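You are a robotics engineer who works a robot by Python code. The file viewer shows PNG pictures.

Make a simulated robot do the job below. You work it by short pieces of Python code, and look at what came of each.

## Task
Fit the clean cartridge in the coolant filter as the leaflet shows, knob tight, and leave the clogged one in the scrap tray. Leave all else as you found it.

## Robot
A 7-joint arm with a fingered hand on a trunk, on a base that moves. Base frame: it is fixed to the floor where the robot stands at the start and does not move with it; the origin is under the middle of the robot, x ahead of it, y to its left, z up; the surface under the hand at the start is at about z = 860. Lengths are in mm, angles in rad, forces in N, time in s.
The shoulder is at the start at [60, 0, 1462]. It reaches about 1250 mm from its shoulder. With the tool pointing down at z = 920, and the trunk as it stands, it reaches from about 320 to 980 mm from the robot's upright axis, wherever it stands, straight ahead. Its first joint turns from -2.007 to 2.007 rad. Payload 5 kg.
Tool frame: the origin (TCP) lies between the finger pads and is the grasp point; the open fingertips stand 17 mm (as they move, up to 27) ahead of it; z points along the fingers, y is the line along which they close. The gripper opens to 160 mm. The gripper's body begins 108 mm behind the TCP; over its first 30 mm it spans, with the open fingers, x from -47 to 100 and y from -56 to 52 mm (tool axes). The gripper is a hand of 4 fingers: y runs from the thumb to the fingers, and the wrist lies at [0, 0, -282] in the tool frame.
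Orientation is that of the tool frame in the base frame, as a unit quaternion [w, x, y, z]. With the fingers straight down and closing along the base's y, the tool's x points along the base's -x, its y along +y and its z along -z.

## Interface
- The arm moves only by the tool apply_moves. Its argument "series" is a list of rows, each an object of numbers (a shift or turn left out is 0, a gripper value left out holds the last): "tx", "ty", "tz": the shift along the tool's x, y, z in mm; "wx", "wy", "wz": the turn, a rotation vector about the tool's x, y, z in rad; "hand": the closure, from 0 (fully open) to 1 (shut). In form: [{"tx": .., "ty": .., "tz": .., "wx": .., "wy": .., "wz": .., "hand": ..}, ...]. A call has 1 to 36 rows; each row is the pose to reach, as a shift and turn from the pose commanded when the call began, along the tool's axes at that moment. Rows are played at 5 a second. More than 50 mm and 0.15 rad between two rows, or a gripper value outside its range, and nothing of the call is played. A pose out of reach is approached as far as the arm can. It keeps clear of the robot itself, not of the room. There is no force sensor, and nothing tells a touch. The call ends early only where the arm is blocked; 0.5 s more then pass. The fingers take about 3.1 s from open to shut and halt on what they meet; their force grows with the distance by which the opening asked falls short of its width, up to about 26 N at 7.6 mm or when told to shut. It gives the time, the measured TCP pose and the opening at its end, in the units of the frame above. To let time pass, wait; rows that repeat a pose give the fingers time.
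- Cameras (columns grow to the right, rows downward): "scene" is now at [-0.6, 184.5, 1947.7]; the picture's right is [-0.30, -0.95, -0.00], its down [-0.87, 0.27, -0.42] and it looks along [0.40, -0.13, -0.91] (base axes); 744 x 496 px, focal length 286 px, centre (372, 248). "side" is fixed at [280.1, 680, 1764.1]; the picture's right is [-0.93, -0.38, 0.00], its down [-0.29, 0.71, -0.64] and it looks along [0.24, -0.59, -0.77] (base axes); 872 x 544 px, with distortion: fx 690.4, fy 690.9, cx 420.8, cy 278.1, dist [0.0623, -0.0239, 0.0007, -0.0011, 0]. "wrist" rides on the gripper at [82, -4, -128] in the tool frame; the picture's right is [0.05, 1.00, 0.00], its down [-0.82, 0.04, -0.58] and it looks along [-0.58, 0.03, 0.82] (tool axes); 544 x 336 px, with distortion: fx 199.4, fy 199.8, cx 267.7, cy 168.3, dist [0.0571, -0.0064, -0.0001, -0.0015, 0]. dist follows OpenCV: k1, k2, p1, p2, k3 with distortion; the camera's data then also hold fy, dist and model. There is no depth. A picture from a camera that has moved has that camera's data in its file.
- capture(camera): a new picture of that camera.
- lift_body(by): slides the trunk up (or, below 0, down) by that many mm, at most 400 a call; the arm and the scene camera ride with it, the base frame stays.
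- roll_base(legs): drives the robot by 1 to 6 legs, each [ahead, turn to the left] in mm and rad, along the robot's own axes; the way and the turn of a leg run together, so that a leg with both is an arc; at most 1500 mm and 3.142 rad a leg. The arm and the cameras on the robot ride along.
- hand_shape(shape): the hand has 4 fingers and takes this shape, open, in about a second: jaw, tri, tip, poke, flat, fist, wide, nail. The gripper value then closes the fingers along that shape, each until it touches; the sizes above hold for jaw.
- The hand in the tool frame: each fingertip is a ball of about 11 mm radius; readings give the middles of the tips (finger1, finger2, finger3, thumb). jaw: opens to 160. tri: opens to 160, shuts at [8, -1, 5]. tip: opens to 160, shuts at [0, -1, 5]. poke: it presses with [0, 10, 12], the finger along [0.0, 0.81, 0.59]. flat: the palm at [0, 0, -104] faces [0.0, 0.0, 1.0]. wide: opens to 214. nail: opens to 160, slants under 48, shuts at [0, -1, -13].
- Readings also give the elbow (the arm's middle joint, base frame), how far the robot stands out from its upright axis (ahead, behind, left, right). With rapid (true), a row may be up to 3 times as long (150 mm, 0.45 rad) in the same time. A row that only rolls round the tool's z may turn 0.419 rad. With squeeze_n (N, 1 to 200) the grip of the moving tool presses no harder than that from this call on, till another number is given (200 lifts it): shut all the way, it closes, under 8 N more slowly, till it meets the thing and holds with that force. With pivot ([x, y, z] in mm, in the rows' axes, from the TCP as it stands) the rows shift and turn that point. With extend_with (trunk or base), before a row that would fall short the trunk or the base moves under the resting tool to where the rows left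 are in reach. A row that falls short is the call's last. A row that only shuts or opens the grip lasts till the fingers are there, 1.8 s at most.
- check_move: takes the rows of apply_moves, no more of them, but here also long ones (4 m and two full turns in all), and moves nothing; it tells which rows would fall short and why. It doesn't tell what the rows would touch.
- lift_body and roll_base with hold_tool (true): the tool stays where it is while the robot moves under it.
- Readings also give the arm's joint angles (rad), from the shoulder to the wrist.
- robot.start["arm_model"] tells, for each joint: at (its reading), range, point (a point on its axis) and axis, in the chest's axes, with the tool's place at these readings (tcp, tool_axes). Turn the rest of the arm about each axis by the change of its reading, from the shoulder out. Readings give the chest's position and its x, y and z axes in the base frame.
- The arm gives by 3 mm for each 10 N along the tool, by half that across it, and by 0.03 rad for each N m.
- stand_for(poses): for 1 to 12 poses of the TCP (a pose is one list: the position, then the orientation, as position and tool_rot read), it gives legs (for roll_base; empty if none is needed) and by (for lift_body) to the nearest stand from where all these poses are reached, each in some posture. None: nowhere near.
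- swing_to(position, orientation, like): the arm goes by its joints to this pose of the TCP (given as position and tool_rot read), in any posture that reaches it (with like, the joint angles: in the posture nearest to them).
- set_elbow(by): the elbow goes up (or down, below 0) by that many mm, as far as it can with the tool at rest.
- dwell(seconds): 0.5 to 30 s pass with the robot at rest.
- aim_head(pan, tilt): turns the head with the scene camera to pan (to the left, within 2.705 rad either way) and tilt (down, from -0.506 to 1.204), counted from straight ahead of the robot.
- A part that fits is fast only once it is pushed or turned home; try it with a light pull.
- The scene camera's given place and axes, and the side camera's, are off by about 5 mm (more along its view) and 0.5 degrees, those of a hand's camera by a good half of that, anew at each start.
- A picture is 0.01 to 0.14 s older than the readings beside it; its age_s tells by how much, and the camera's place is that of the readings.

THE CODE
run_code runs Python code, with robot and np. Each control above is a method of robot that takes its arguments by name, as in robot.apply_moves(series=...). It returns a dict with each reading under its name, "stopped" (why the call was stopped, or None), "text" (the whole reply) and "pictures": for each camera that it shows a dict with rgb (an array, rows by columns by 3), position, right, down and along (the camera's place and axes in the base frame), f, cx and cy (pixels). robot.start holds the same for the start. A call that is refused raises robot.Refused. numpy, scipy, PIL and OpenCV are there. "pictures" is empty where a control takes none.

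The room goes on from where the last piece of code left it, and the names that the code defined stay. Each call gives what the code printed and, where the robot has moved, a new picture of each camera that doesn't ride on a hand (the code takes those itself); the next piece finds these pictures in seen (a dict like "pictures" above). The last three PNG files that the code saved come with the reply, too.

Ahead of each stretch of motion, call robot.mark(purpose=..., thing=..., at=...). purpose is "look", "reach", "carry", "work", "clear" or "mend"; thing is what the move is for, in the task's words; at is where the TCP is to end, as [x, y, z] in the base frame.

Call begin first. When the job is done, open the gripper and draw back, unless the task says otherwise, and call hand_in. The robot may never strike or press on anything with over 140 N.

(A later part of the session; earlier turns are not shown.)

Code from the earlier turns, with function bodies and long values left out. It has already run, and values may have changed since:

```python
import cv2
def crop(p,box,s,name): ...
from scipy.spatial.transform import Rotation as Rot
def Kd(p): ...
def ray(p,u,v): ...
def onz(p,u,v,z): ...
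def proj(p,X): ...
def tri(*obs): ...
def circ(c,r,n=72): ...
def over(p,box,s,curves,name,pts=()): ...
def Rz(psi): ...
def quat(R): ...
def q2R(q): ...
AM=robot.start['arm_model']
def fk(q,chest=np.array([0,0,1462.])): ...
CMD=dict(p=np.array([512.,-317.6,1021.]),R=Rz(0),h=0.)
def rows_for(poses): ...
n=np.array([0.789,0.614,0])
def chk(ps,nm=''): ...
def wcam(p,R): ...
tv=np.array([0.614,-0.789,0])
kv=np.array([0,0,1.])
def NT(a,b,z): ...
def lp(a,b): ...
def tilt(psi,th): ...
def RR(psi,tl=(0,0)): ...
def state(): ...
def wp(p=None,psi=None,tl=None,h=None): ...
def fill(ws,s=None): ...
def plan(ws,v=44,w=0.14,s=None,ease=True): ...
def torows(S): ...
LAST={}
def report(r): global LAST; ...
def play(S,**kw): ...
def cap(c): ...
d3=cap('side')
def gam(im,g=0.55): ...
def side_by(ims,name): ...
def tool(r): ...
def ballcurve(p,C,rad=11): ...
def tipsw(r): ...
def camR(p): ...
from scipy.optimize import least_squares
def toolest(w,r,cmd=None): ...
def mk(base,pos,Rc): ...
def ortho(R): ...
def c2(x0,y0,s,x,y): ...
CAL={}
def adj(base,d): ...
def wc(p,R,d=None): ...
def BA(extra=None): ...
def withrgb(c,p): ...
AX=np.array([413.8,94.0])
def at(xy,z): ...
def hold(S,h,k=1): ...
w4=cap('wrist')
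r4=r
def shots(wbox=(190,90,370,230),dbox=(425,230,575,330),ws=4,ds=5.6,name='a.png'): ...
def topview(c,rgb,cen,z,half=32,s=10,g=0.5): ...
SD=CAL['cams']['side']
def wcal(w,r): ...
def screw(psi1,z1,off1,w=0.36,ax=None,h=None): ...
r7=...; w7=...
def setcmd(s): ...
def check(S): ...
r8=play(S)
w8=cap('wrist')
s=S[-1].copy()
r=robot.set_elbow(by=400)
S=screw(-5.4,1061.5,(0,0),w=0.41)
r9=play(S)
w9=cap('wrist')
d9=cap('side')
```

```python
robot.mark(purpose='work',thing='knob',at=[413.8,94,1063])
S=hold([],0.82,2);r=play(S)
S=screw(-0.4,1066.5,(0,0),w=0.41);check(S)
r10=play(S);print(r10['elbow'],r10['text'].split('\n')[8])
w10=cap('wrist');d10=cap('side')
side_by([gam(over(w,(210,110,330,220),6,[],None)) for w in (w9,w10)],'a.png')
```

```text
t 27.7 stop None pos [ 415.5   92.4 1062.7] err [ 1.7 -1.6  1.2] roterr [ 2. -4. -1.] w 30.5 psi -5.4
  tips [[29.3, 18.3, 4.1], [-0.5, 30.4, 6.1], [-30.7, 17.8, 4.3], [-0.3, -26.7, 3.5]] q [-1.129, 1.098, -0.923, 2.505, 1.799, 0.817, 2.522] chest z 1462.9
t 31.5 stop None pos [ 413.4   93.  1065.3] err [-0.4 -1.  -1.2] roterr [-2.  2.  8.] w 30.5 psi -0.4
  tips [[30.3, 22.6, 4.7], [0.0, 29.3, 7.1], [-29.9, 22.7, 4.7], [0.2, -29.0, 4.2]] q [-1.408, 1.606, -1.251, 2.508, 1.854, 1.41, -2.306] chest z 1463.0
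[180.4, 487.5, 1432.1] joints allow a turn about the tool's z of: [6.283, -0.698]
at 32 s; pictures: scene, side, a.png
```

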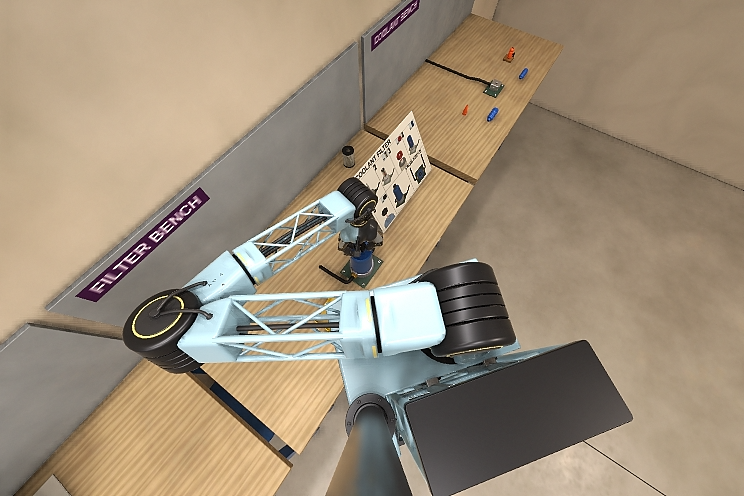

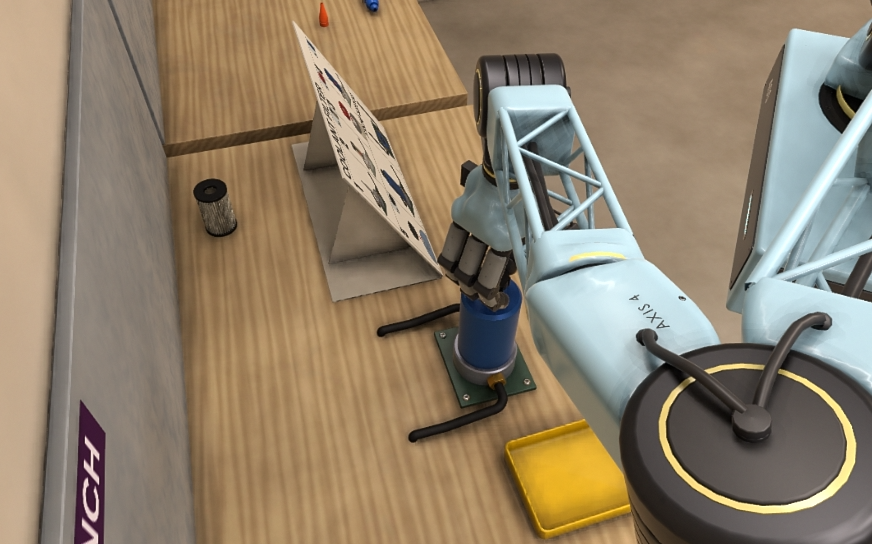

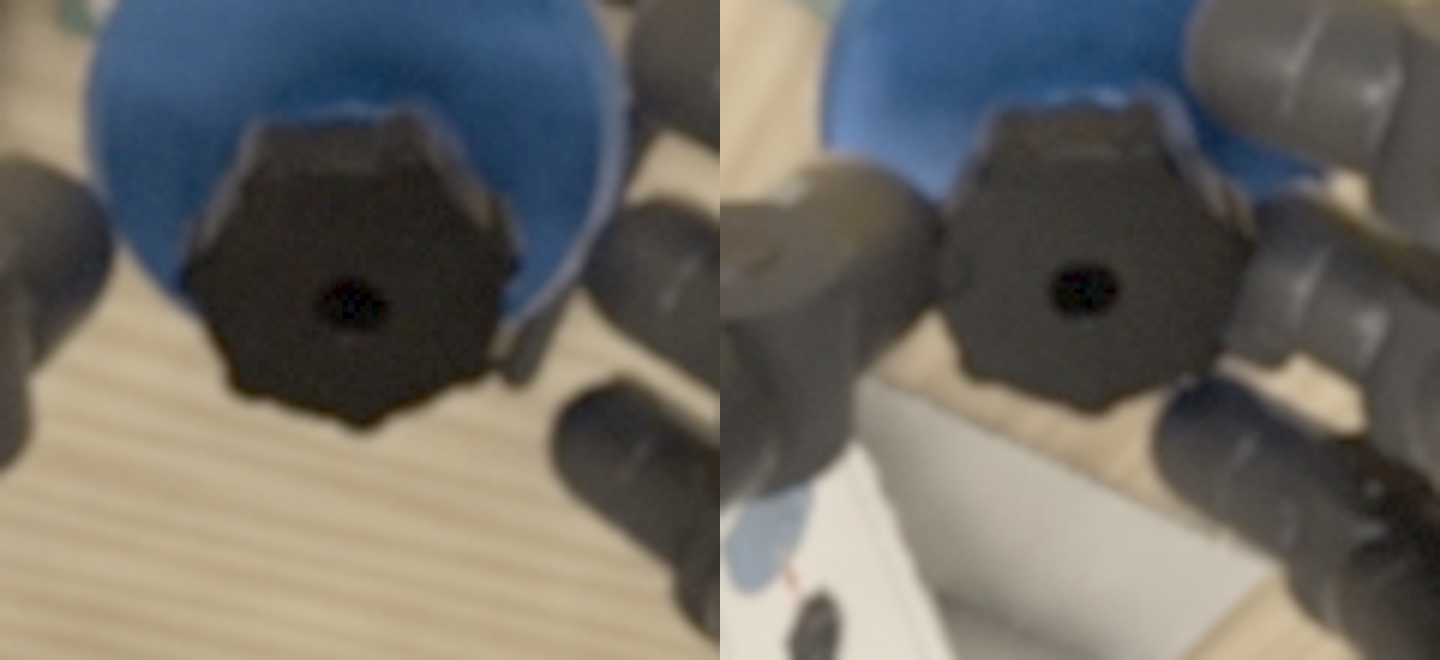

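```python
S=plan([wp(CMD['p']+[0,0,4])]);check(S)
r11=play(S)
w11=cap('wrist');d11=cap('side')
side_by([gam(over(w,(210,80,330,200),6,[],None)) for w in (w10,w11)],'a.png')
side_by([gam(over(d,(440,235,540,335),7,[],None)) for d in(d10,d11)],'b.png')
```

```text
t 32.2 stop None pos [ 413.7   94.9 1069.7] err [-0.1  0.9 -0.8] roterr [-2. -2.  3.] w 29.9 psi -0.4
  tips [[30.3, 22.6, 4.7], [0.0, 29.3, 7.1], [-29.9, 22.7, 4.7], [0.0, -29.1, 4.3]] q [-1.41, 1.6, -1.258, 2.512, 1.845, 1.41, -2.3] chest z 1463.0
at 32 s; pictures: scene, side, a.png, b.png
```

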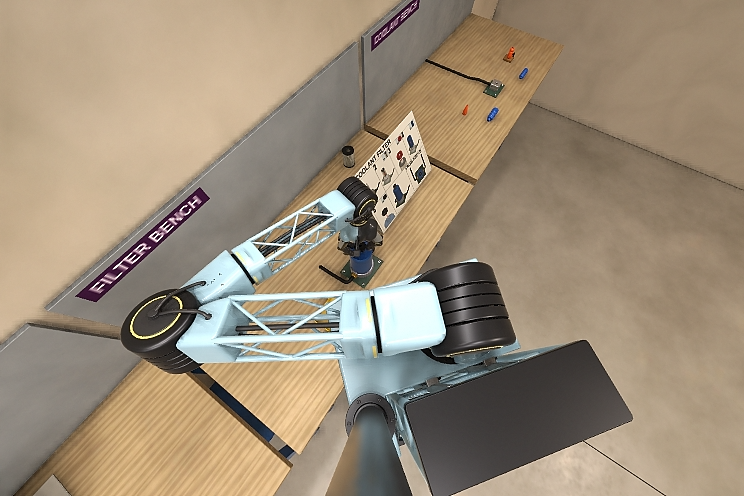

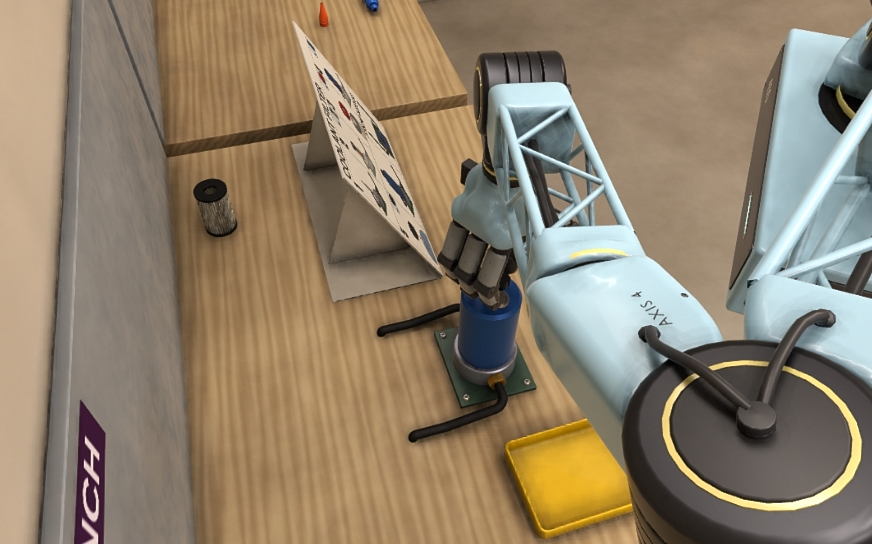

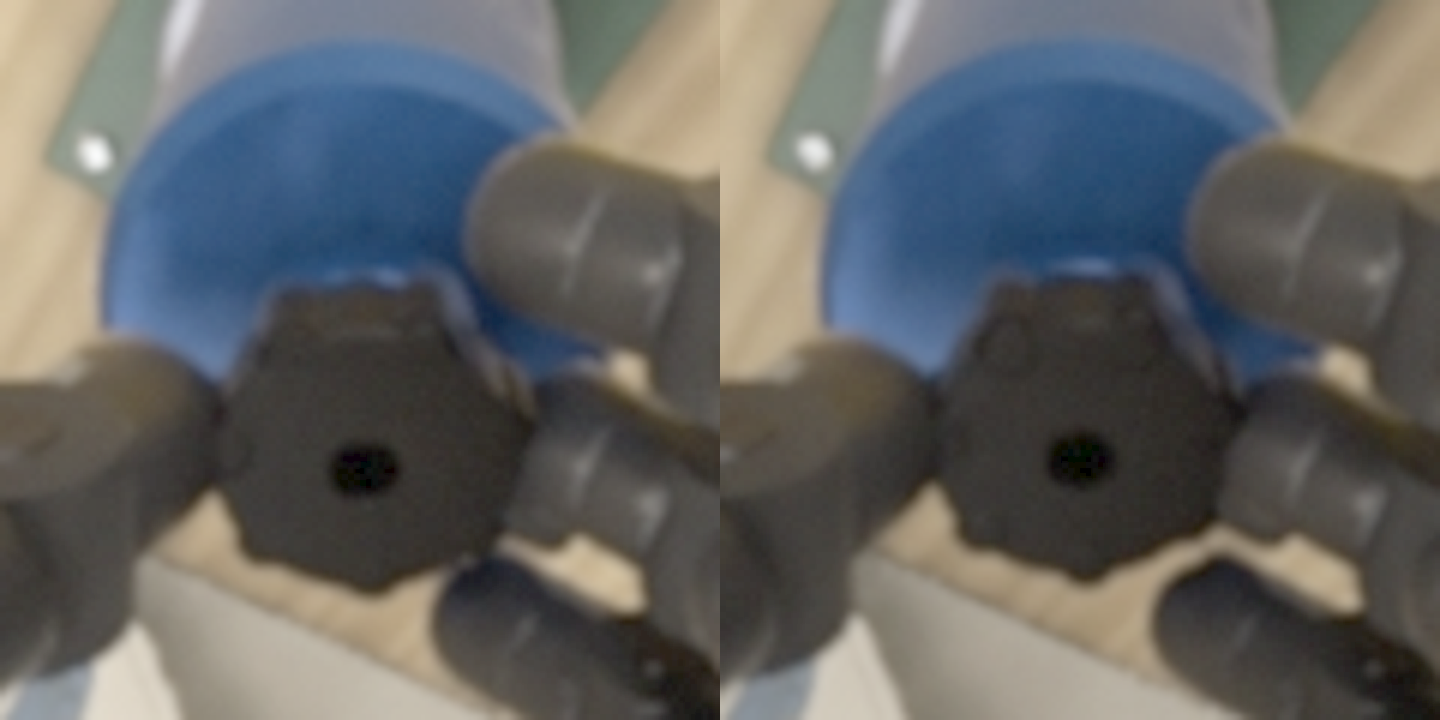

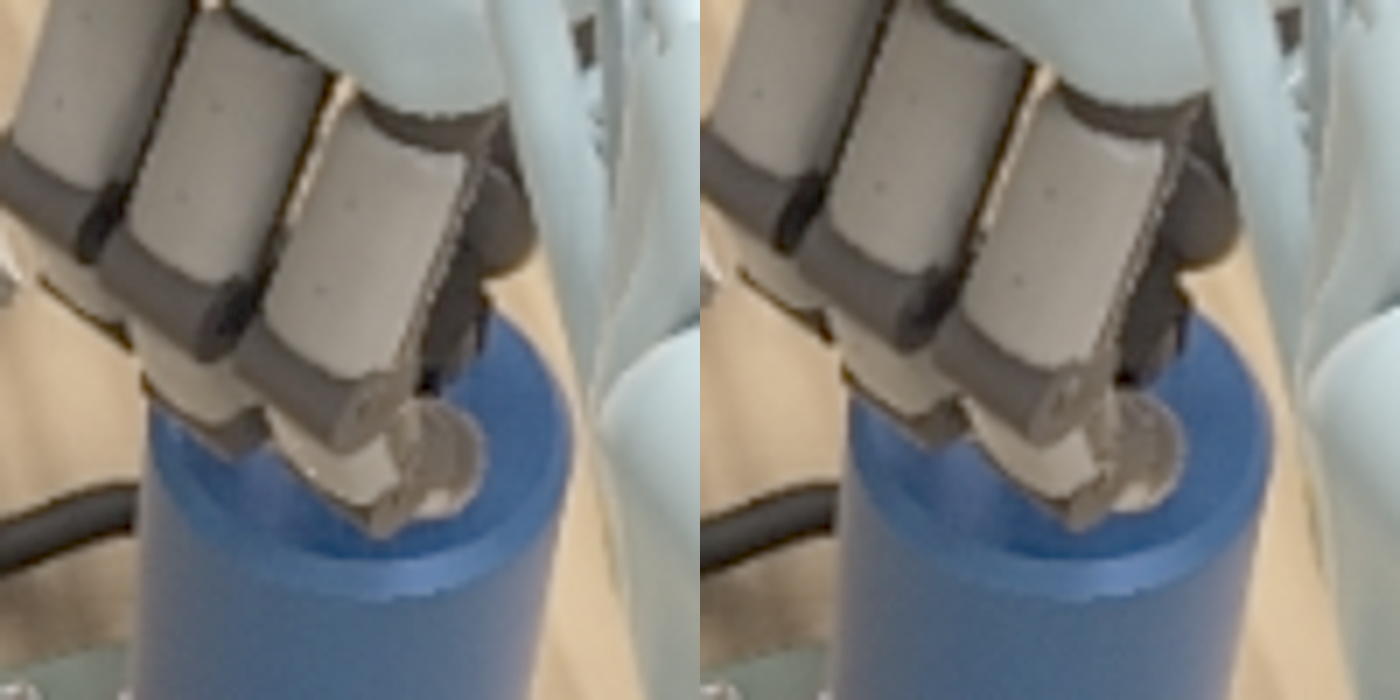

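```python
def backstroke(psi,z,hopen=0.66):
    S=hold([],hopen,1)
    B=screw(psi,z,(0,0),w=0.41,h=hopen)
    return S+B
robot.mark(purpose='work',thing='knob',at=[413.8,94,1066])
S=backstroke(-5.9,1062.5);check(S);r12=play(S)
w12=cap('wrist');d12=cap('side')
S=hold([],0.92,1);r=play(S)
w12b=cap('wrist')
S=screw(-0.5,1064,(0,1.5),w=0.41);s=S[-1].copy();s[2]+=4;S.append(s);check(S)
r13=play(S);print(r13['elbow'])
w13=cap('wrist');d13=cap('side')
side_by([gam(over(w,(220,90,320,200),5,[],None)) for w in (w12,w12b,w13)],'a.png')
side_by([gam(over(d,(465,255,525,305),12,[],None)) for d in(d3,d12)],'b.png')
```

```text
t 37.5 stop None pos [ 413.9   93.2 1061.7] err [ 0.1 -0.8 -0.8] roterr [0. 0. 1.] w 54.2 psi -5.9
  tips [[30.0, 38.6, 6.2], [-0.9, 37.4, 7.0], [-29.8, 36.8, 5.7], [-0.2, -40.1, 3.6]] q [-1.091, 1.049, -0.878, 2.505, 1.789, 0.752, 3.012] chest z 1461.7
t 38.6 stop None pos [ 414.2   93.5 1061.6] err [ 0.4 -0.5 -0.9] roterr [-0.  2.  5.] w 27.7 psi -5.9
  tips [[29.7, 18.7, 6.0], [-0.3, 30.5, 7.3], [-30.0, 17.4, 6.2], [0.1, -29.5, 5.3]] q [-1.091, 1.051, -0.878, 2.503, 1.787, 0.754, 3.011] chest z 1461.8
t 42.9 stop None pos [ 410.9   90.8 1063.7] err [-2.18 -1.88 -4.3 ] roterr [-0. -2.  1.] w 22.5 psi -0.5
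  tips [[30.2, 8.0, 1.6], [0.4, 31.7, 7.9], [-30.7, 7.0, 2.8], [-0.2, -23.8, 4.0]] q [-1.4, 1.597, -1.236, 2.512, 1.861, 1.396, -2.213] chest z 1464.3
[186.3, 482.7, 1437.4]
at 43 s; pictures: scene, side, a.png, b.png
```

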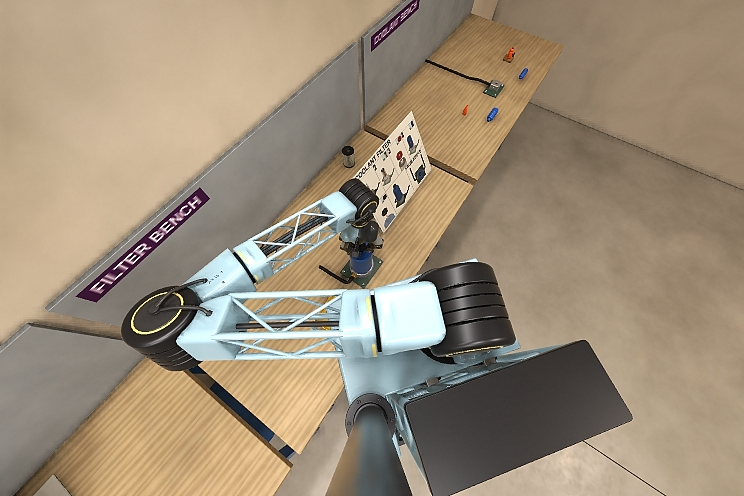

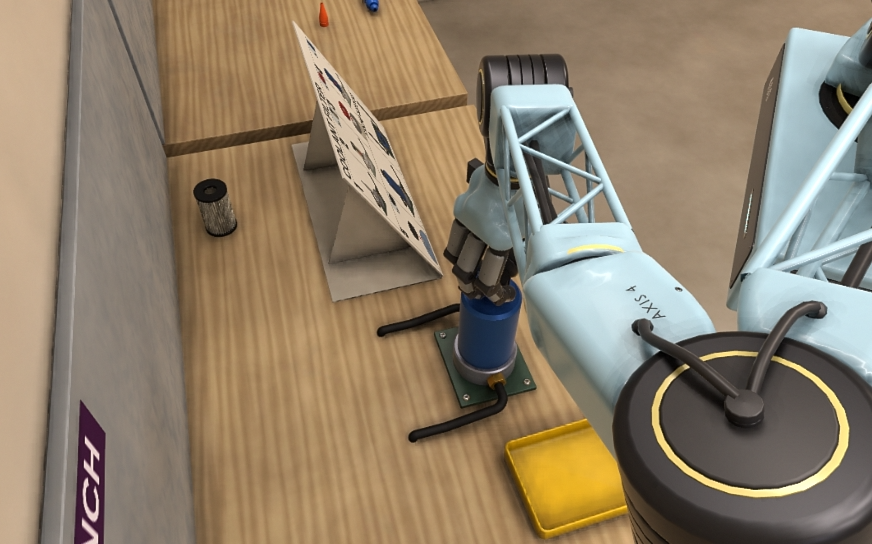

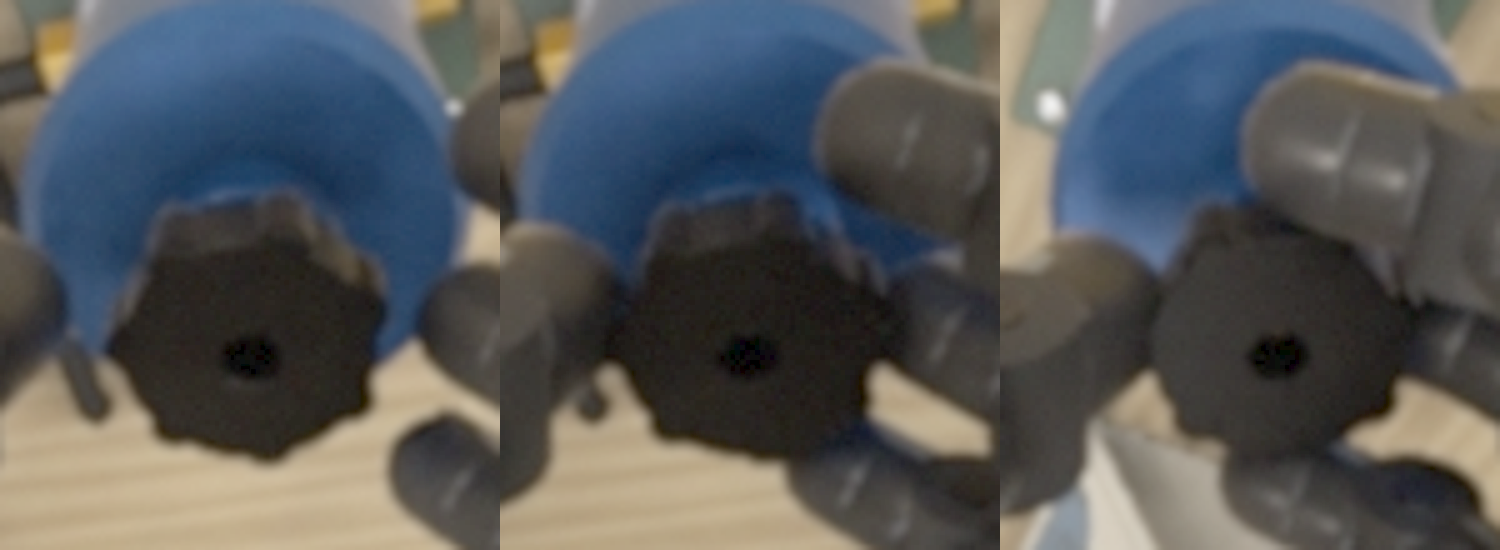

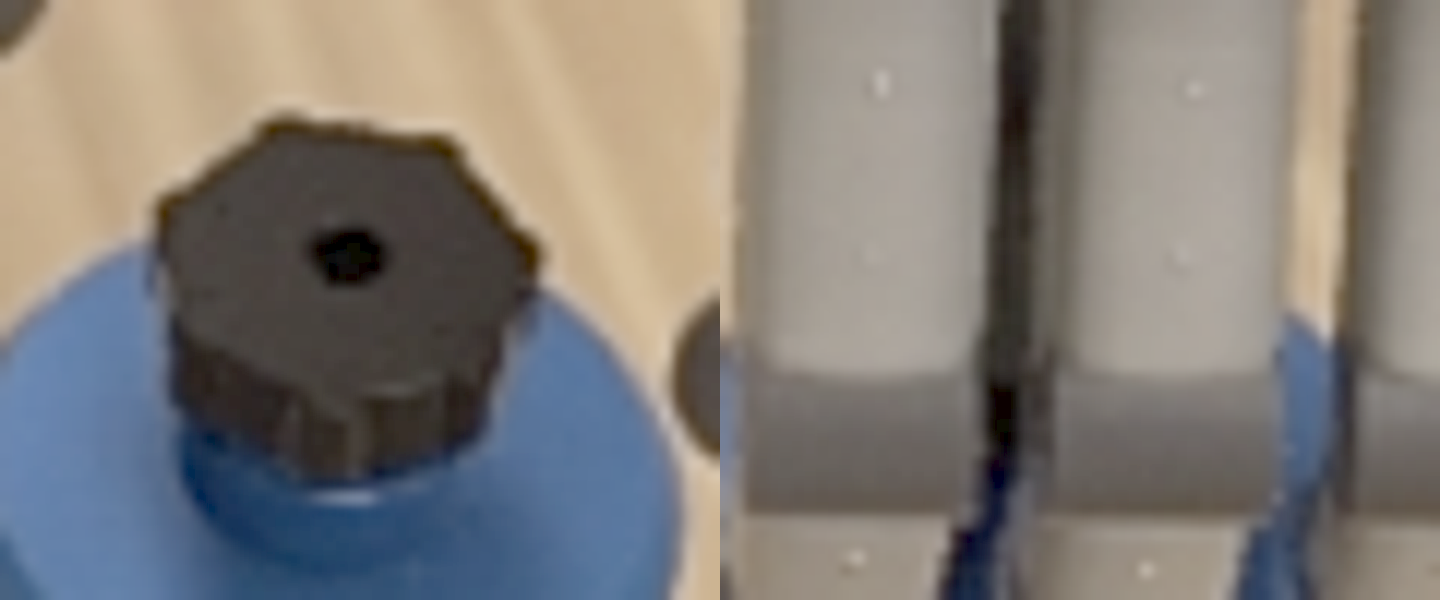

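```python
S=plan([wp(CMD['p']-[0,0,3.5],h=0.66)]);play(S)
r=robot.hand_shape(shape='tip');CMD['h']=0.;report(r)
S=screw(-5.8,1063.5,(0,0),w=0.41,h=0.64);check(S);r14=play(S)
w14=cap('wrist');d14=cap('side')
side_by([gam(over(w14,(130,40,440,260),3,[],None)),gam(over(d14,(420,200,580,340),4.5,[],None))],'a.png')
```

```text
t 43.6 stop None pos [ 411.5   91.5 1064.7] err [-1.58 -1.18  0.2 ] roterr [-0. -2.  1.] w 26.5 psi -0.5
  tips [[29.5, 9.7, 2.6], [-0.3, 33.0, 7.3], [-30.1, 8.5, 2.3], [-0.3, -28.4, 4.2]] q [-1.401, 1.595, -1.236, 2.51, 1.859, 1.395, -2.21] chest z 1464.5
t 44.7 stop None pos [ 413.2   92.7 1064.3] err [ 0.12  0.02 -0.2 ] roterr [-1. -4.  1.] w 159.3 psi -0.5
  tips [[30.0, 116.8, -9.2], [-0.5, 90.3, 5.7], [-30.1, 116.0, -8.0], [-0.3, -89.7, 5.2]] q [-1.401, 1.593, -1.237, 2.508, 1.857, 1.395, -2.21] chest z 1464.4
t 48.7 stop None pos [ 413.5   93.3 1063.5] err [-0.3 -0.7  0. ] roterr [-1. -2. -2.] w 57.7 psi -5.8
  tips [[30.9, 125.7, -14.9], [-0.3, 39.5, 5.7], [-29.6, 124.5, -15.6], [0.3, -42.1, 4.2]] q [-1.101, 1.049, -0.888, 2.508, 1.792, 0.759, 2.918] chest z 1460.8
at 49 s; pictures: scene, side, a.png
```

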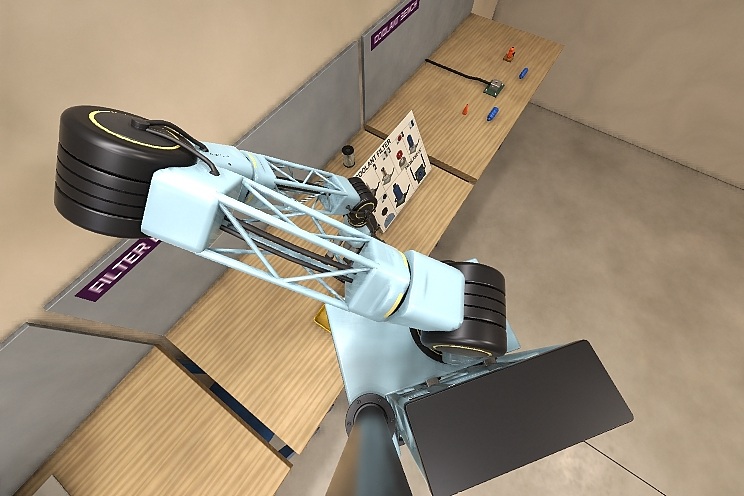

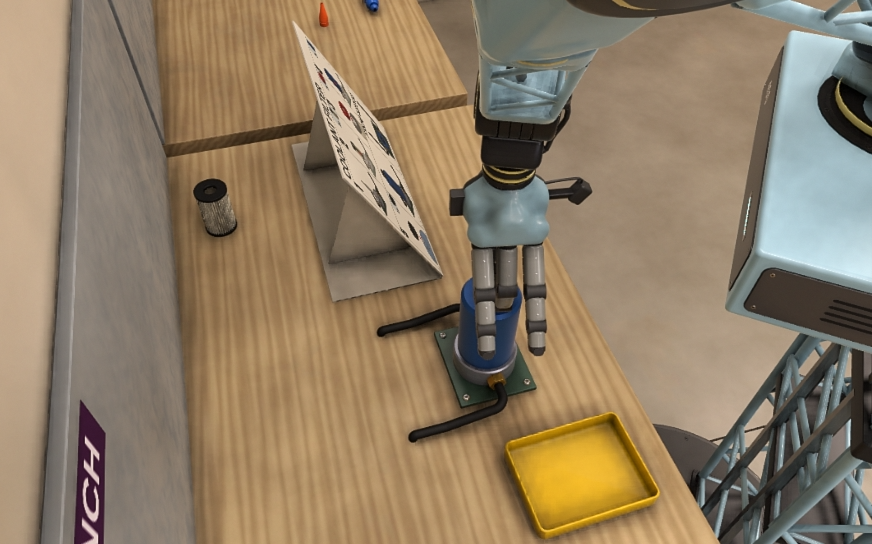

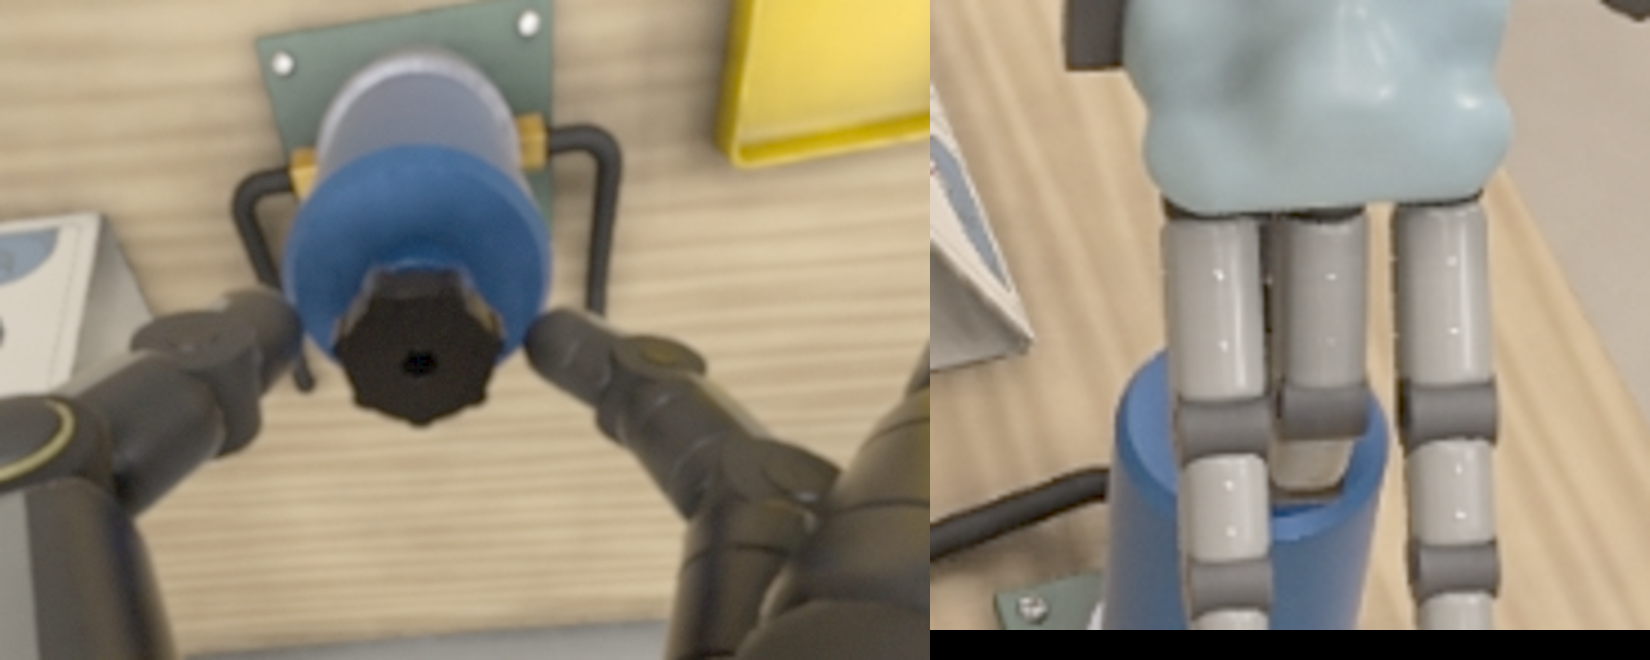

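```python
S=hold([],0.87,1);r=play(S)
w14b=cap('wrist')
S=screw(-0.5,1065,(0,0),w=0.41);s=S[-1].copy();s[2]+=4;S.append(s);check(S)
r15=play(S);print(r15['elbow'])
w15=cap('wrist');d15=cap('side')
side_by([gam(over(w,(220,90,320,200),5,[],None)) for w in (w14,w14b,w15)],'a.png')
```

```text
t 51.0 stop None pos [ 413.9   93.3 1062.1] err [ 0.1 -0.7 -1.4] roterr [ 0. -2.  1.] w 36.4 psi -5.8
  tips [[29.4, 100.9, 2.1], [-0.7, 27.3, 5.0], [-30.7, 96.0, 2.6], [0.4, -29.4, 4.0]] q [-1.1, 1.052, -0.887, 2.508, 1.792, 0.761, 2.909] chest z 1460.7
t 55.1 stop None pos [ 413.    95.1 1063.9] err [-0.8  1.1 -5.1] roterr [ 6.  0. 11.] w 36.2 psi -0.5
  tips [[30.0, 94.7, 4.1], [0.8, 27.2, 6.1], [-30.1, 94.7, 4.8], [0.4, -29.4, 4.0]] q [-1.395, 1.574, -1.241, 2.508, 1.845, 1.388, -2.222] chest z 1460.9
[184.4, 483.5, 1446.2]
at 55 s; pictures: scene, side, a.png
```

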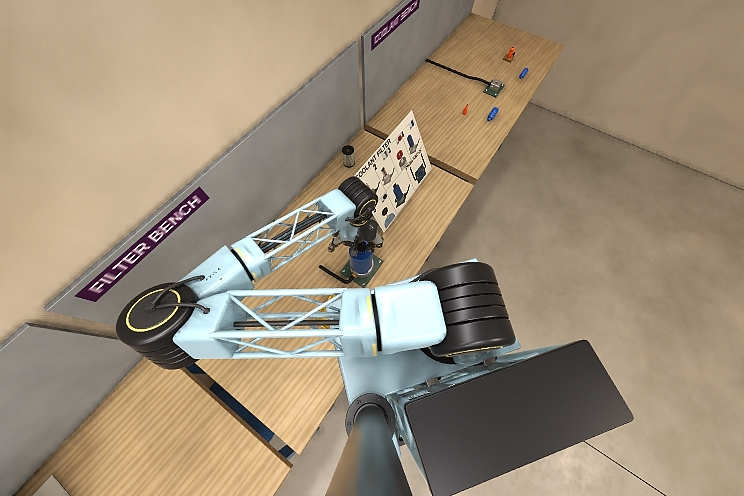

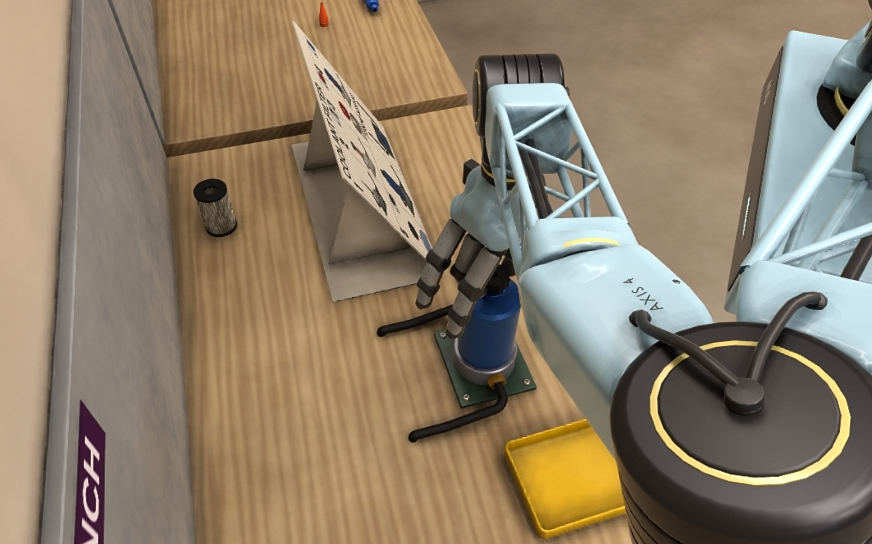

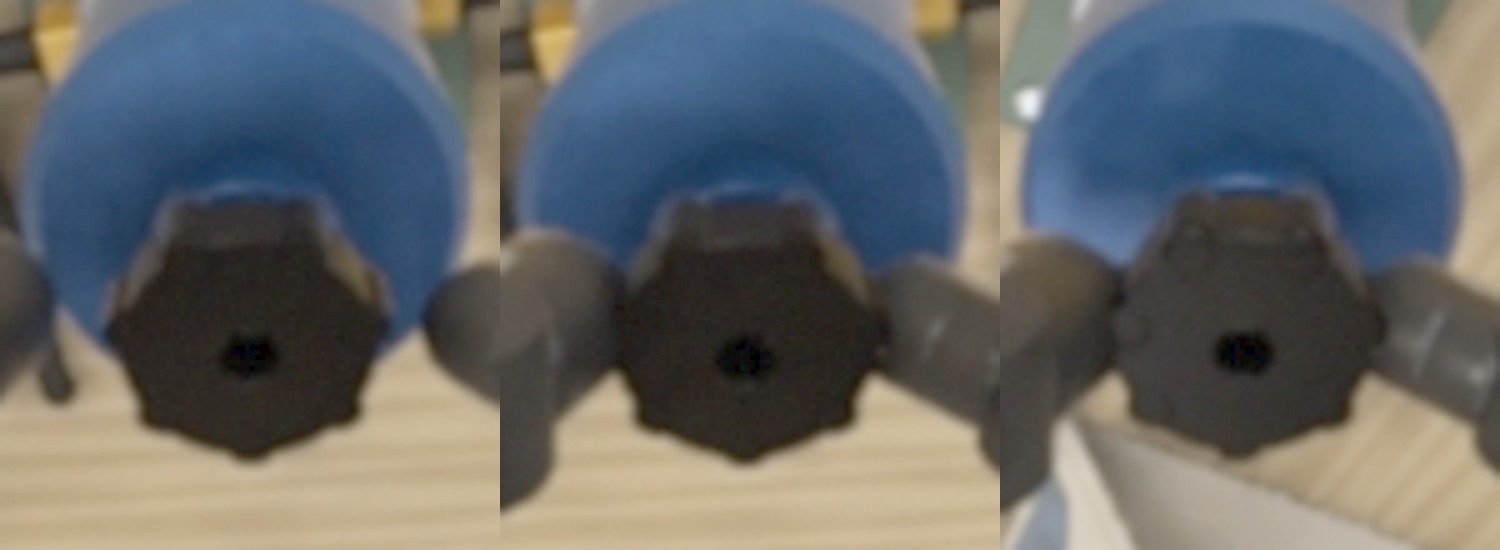

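```python
side_by([gam(over(d,(465,250,530,310),12,[],None)) for d in(d3,d15)],'b.png')
def fitcirc(c,rgb,cen,z,rad,a0=0,a1=360,win=4,sign=None,chan=None,n=60):
    """edge points along a projected horizontal circle -> pixel list"""
    img=rgb.astype(np.float32);img=img@np.array(chan if chan is not None else [1/3]*3,np.float32)
    out=[]
    for a in np.radians(np.linspace(a0,a1,n)):
        rr=np.linspace(rad-win,rad+win,41)
        X=np.stack([cen[0]+rr*np.cos(a),cen[1]+rr*np.sin(a),np.full(41,z)],1);m=proj(c,X).astype(np.float32)
        v=cv2.remap(img,m[None,:,0],m[None,:,1],cv2.INTER_CUBIC)[0];g=np.gradient(np.convolve(np.pad(v,3,'edge'),np.ones(7)/7,'valid'))
        g=np.abs(g) if sign is None else g*sign
        k=g.argmax()
        if 2<k<38:
            ww=np.clip(g-0.5*g[k],0,None);ww[np.abs(np.arange(41)-k)>8]=0
            out.append(np.r_[(m*ww[:,None]).sum(0)/ww.sum(),g[k]])
    return np.array(out)
def darkcen(rgb,u,v,r=6):
    g=rgb.astype(float).mean(2);u0,v0=int(round(u)),int(round(v));sub=g[v0-r:v0+r+1,u0-r-2:u0+r+3]
    w=np.clip(np.percentile(sub,55)*0.5+sub.min()*0.5-sub,0,None);Y,X=np.mgrid[v0-r:v0+r+1,u0-r-2:u0+r+3]
    return np.array([(w*X).sum(),(w*Y).sum()])/w.sum()
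for nm,w,r in(('w4',w4,r4),('w9',w9,r9),('w12',w12,r12),('w14',w14,r14),('w15',w15,r15)):
    hc=darkcen(w['rgb'],269,160.5)
    b=w['rgb'].astype(float);col=(b[...,2]-b[...,0])[70:110,264:274].mean(1);g=np.gradient(col);k=g.argmax();ww=np.clip(g-0.5*g[k],0,None);ww[abs(np.arange(40)-k)>3]=0
    print(nm,hc,'bowl edge',70+(ww*np.arange(40)).sum()/ww.sum(),toolest(w,r)[0])
side_by([gam(over(w,(220,75,320,195),5,[],None)) for w in (w4,w9,w15)],'a.png')
```

```text
w4 [267.72 160.49] bowl edge 87.68145161290323 [ 414.05   95.29 1059.33]
w9 [268.46 160.29] bowl edge 87.98739495798318 [ 413.24   93.11 1061.46]
w12 [269.76 160.91] bowl edge 88.49163879598663 [ 413.91   93.39 1061.76]
w14 [269.58 160.66] bowl edge 87.75261324041811 [ 413.64   93.73 1063.05]
w15 [268.38 160.06] bowl edge 86.91836734693878 [ 413.31   93.94 1064.18]
at 55 s; pictures: b.png, a.png
```

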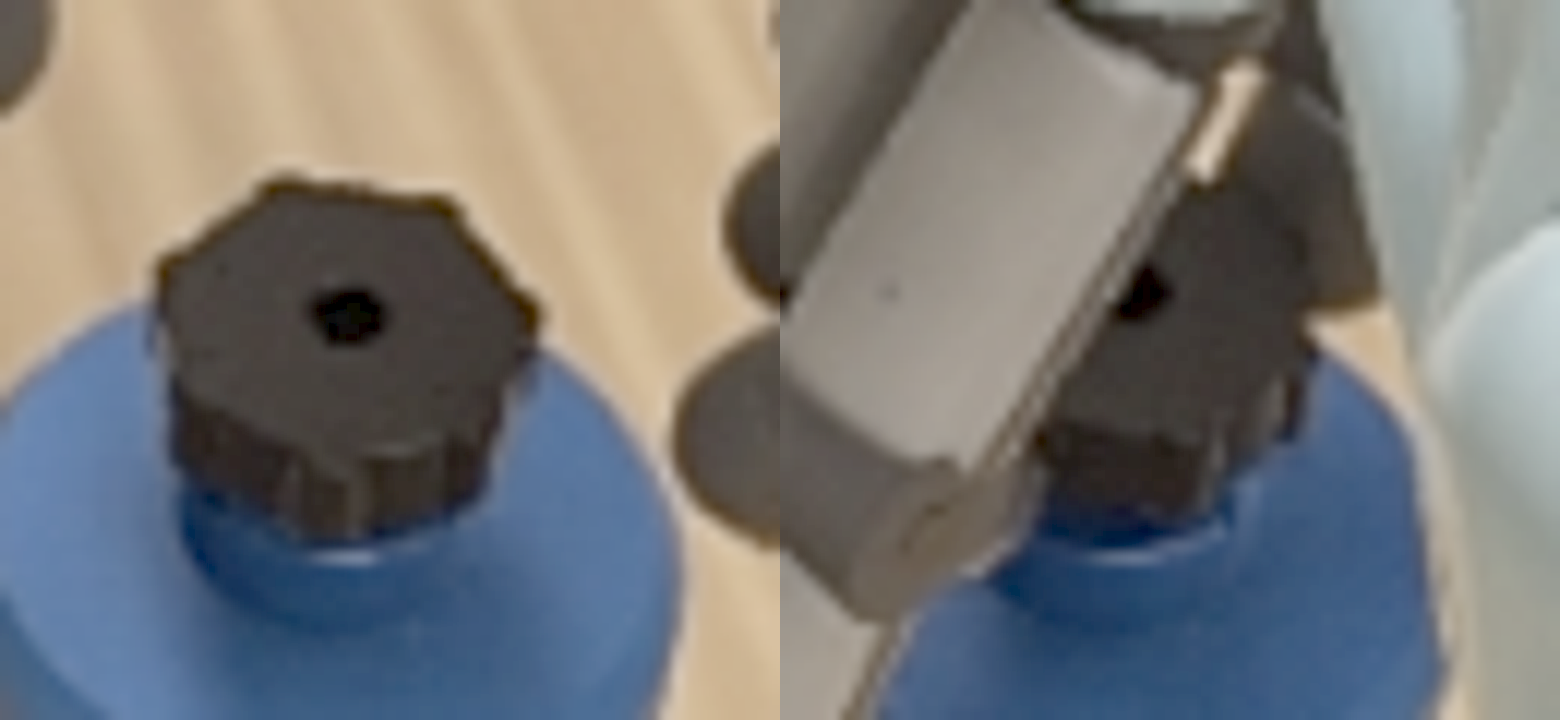

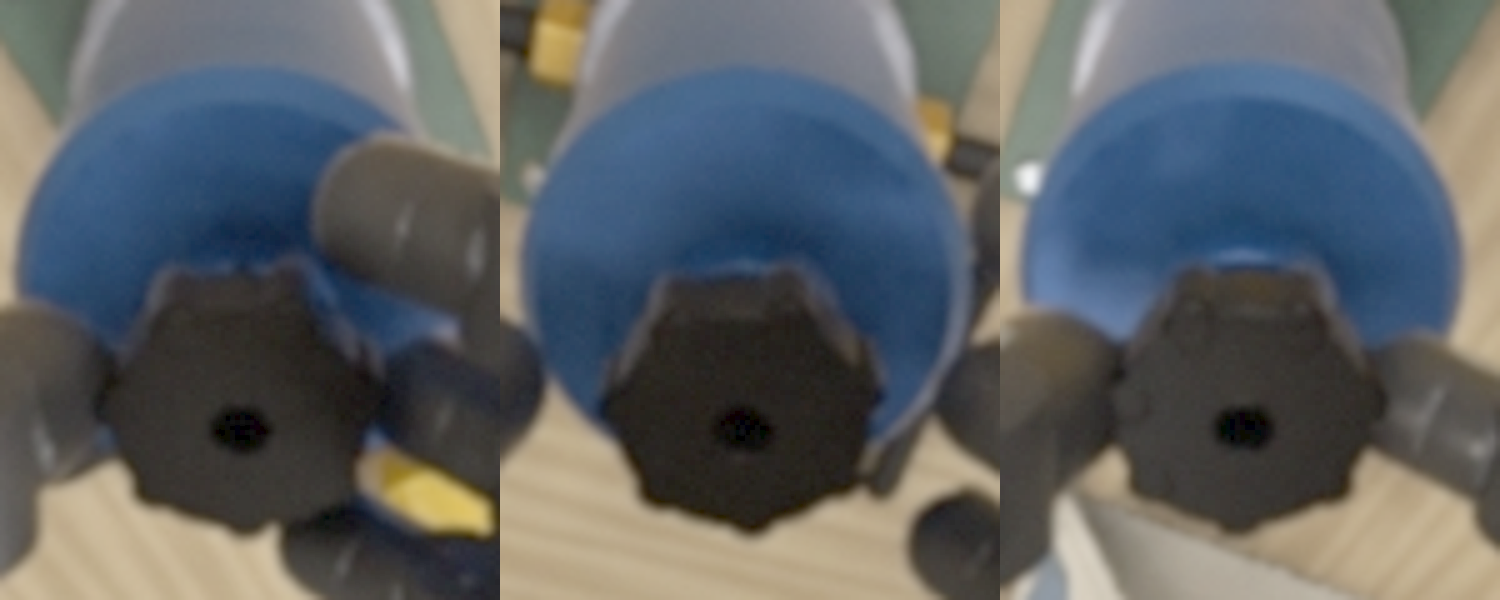

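```python
ZK=1064.6;turns=3.23;free=False
for i in range(2):
    S=plan([wp(at(AX,ZK),h=0.66)])+[];S.append(S[-1].copy())
    s0=state();setcmd(S[-1]);B=screw(-5.8,ZK,(0,0),w=0.41,h=0.66);setcmd(s0)
    S=S+B;check(S);play(hold(S,0.87,1))
    wa=cap('wrist')
    ZK+=1.1;turns+=5.3/2/np.pi
    S=screw(-0.5,ZK+0.5,(0,0),w=0.41);s=S[-1].copy();s[2]+=4;S.append(s);check(S)
    r16=play(S);w16=cap('wrist');d16=cap('side')
    ez=toolest(w16,r16)[0][2]-CMD['p'][2]
    print(turns,ez,darkcen(wa['rgb'],269,160.5),darkcen(w16['rgb'],269,160.5))
    if ez>-2.2: free=True;break
side_by([gam(over(w,(220,75,320,195),5,[],None)) for w in (wa,w16)]+[gam(over(d16,(465,250,530,310),10,[],None))],'a.png')
```

```text
t 60.7 stop None pos [ 413.7   93.2 1063.5] err [-0.1 -0.8 -1.1] roterr [1. 2. 4.] w 35.8 psi -5.8
  tips [[29.5, 106.3, -0.7], [-0.3, 28.1, 5.6], [-30.1, 111.7, -4.5], [0.3, -27.6, 3.0]] q [-1.107, 1.056, -0.901, 2.506, 1.775, 0.773, 2.92] chest z 1460.0
t 65.2 stop None pos [ 414.    93.5 1069.5] err [ 0.2 -0.5 -0.7] roterr [ 2. -0.  1.] w 33.9 psi -0.5
  tips [[29.5, 106.3, -0.7], [-0.2, 26.7, 5.7], [-29.5, 93.7, 5.4], [-0.2, -29.5, 3.3]] q [-1.395, 1.566, -1.25, 2.512, 1.831, 1.382, -2.213] chest z 1460.1
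4.073521198387045 -0.8674052334245062 [269.87 160.32] [269.07 160.  ]
at 65 s; pictures: scene, side, a.png
```

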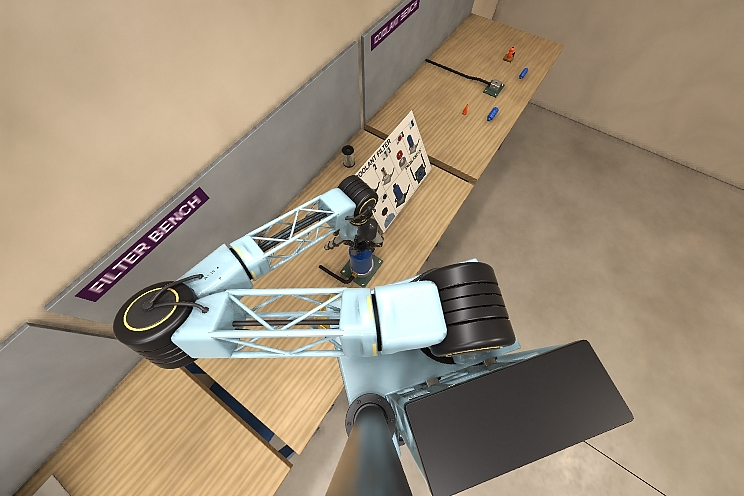

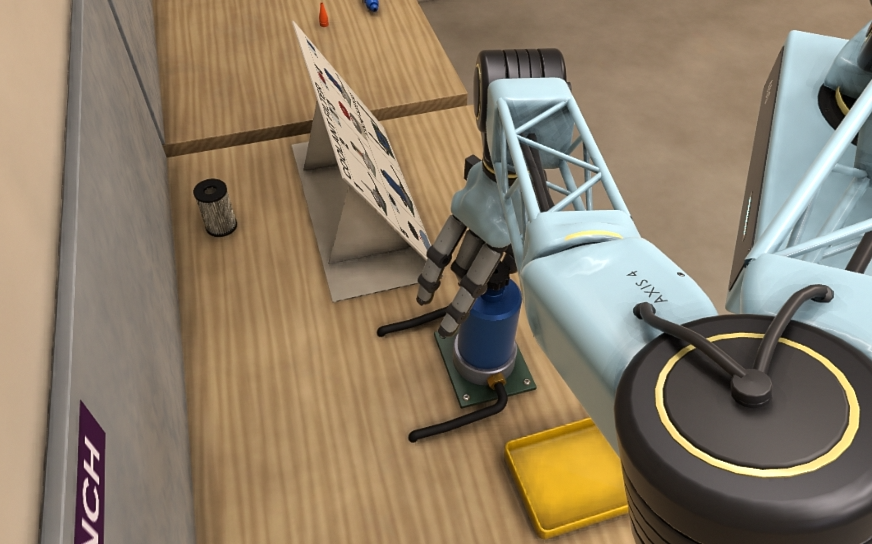

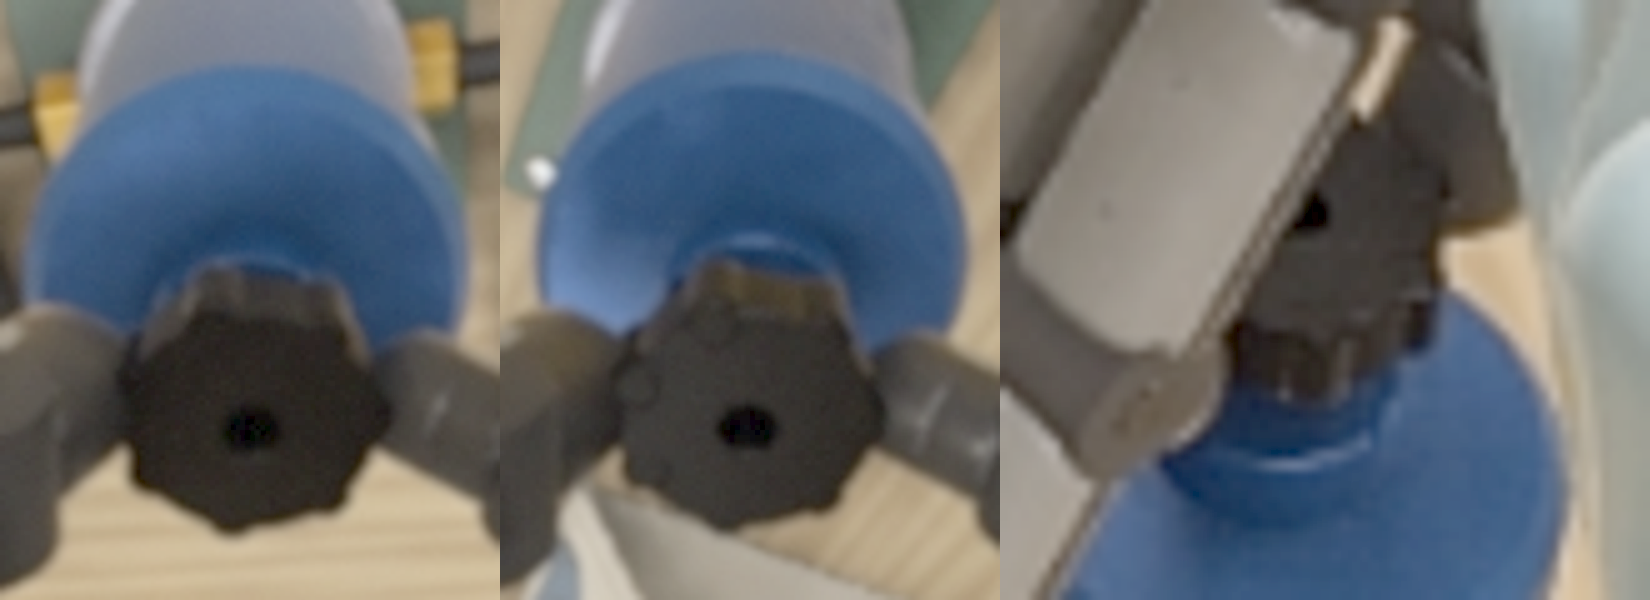

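```python
RNG=np.array(AM['range'])
def swivel(pts):
    s,e,w=pts[1],pts[3],pts[5];a=(w-s)/np.linalg.norm(w-s);up=kv-a*(a@kv);up/=np.linalg.norm(up);left=np.cross(up,a)
    d=e-s;return np.arctan2(d@left,d@up)
def ik(p,R,sw,q0,chest=None):
    chest=np.array([0,0,LAST['chest position'][2]]) if chest is None else chest
    def f(q):
        P_,R_,pts=fk(q,chest);return np.r_[(P_-p)/100,Rot.from_matrix(R_@R.T).as_rotvec(),swivel(pts)-sw]
    s=least_squares(f,q0);return s.x,s.cost
SC=CAL['cams']['scene']
for uv in[(165,338),(298,458)]:
    X=onz(SC,*uv,860);print('bench end',X@n,X@tv)
KP=NT(620,20,0)[:2];BP=NT(620,190,0)[:2];print(KP,BP)
qa,_=ik(at(AX,1130),Rz(-0.5),1.45,np.array(r16['joint angles']));print(qa,swivel(fk(np.array(r16['joint angles']))[2]))
for zb in(1000,1080):
    qb,c=ik(at(KP,zb),Rz(0.66),-0.25,np.array([-0.4,0.8,0.2,2,-0.3,0.3,-1]));print(qb,c)
    for a in np.linspace(0,1,9):
        p,R,pts_=fk(qa*(1-a)+qb*a);print(np.round(p),round(p@n),np.round(R[:,2],2),np.round(pts_[3]))
for nm,path in dict(a=[wp(at(AX,1095)),wp([440,180,1105],-0.2),wp(at(KP,960),0.4),wp(at(KP,878))]).items():
    S=plan(path)
    try: check(S);print('rows ok',len(S))
    except Exception as e: print(e)
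```

```text
bench end 809.8710162146231 -455.08736758753093
bench end 174.11431349441145 -453.0408486443269
[501.46 364.9 ] [605.84 230.77]
[-1.42  1.51 -1.4   2.54  1.68  1.43 -2.2 ] 1.4345502592322625
[-0.45  0.97  0.29  1.98 -0.85  0.32 -0.79] 2.871321363148732e-24
[ 414.   94. 1132.] 384 [-0. -0. -1.] [ 178.  486. 1484.]
[ 327.   46. 1091.] 286 [-0.38 -0.13 -0.91] [ 234.  468. 1509.]
[ 264.   15. 1082.] 217 [-0.64 -0.25 -0.73] [ 284.  442. 1535.]
[ 240.   -5. 1077.] 186 [-0.73 -0.39 -0.56] [ 329.  411. 1562.]
[ 253.   -6. 1056.] 196 [-0.69 -0.53 -0.5 ] [ 367.  375. 1590.]
[ 295.   26. 1016.] 249 [-0.55 -0.59 -0.59] [ 398.  335. 1619.]
[357. 102. 975.] 344 [-0.37 -0.53 -0.76] [ 422.  291. 1649.]
[429. 221. 962.] 474 [-0.18 -0.32 -0.93] [ 438.  245. 1680.]
[ 501.  365. 1002.] 620 [-0.  0. -1.] [ 446.  199. 1712.]
[-0.41  0.82  0.34  2.03 -0.67  0.4  -0.96] 6.181581306952869e-21
[ 414.   94. 1132.] 384 [-0. -0. -1.] [ 178.  486. 1484.]
[ 327.   57. 1091.] 293 [-0.37 -0.09 -0.92] [ 235.  466. 1518.]
[ 262.   37. 1080.] 230 [-0.63 -0.18 -0.75] [ 287.  438. 1553.]
[ 232.   29. 1078.] 201 [-0.75 -0.29 -0.6 ] [ 331.  402. 1589.]
[ 239.   36. 1066.] 211 [-0.73 -0.41 -0.55] [ 367.  361. 1625.]
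[ 278.   68. 1042.] 261 [-0.62 -0.48 -0.62] [ 393.  316. 1662.]
[ 342.  136. 1020.] 353 [-0.44 -0.44 -0.78] [ 411.  268. 1700.]
[ 420.  240. 1026.] 479 [-0.22 -0.27 -0.94] [ 417.  218. 1737.]
[ 501.  365. 1082.] 620 [-0.  0. -1.] [ 414.  169. 1774.]
rows ok 12
at 65 s; pictures: scene, side
```

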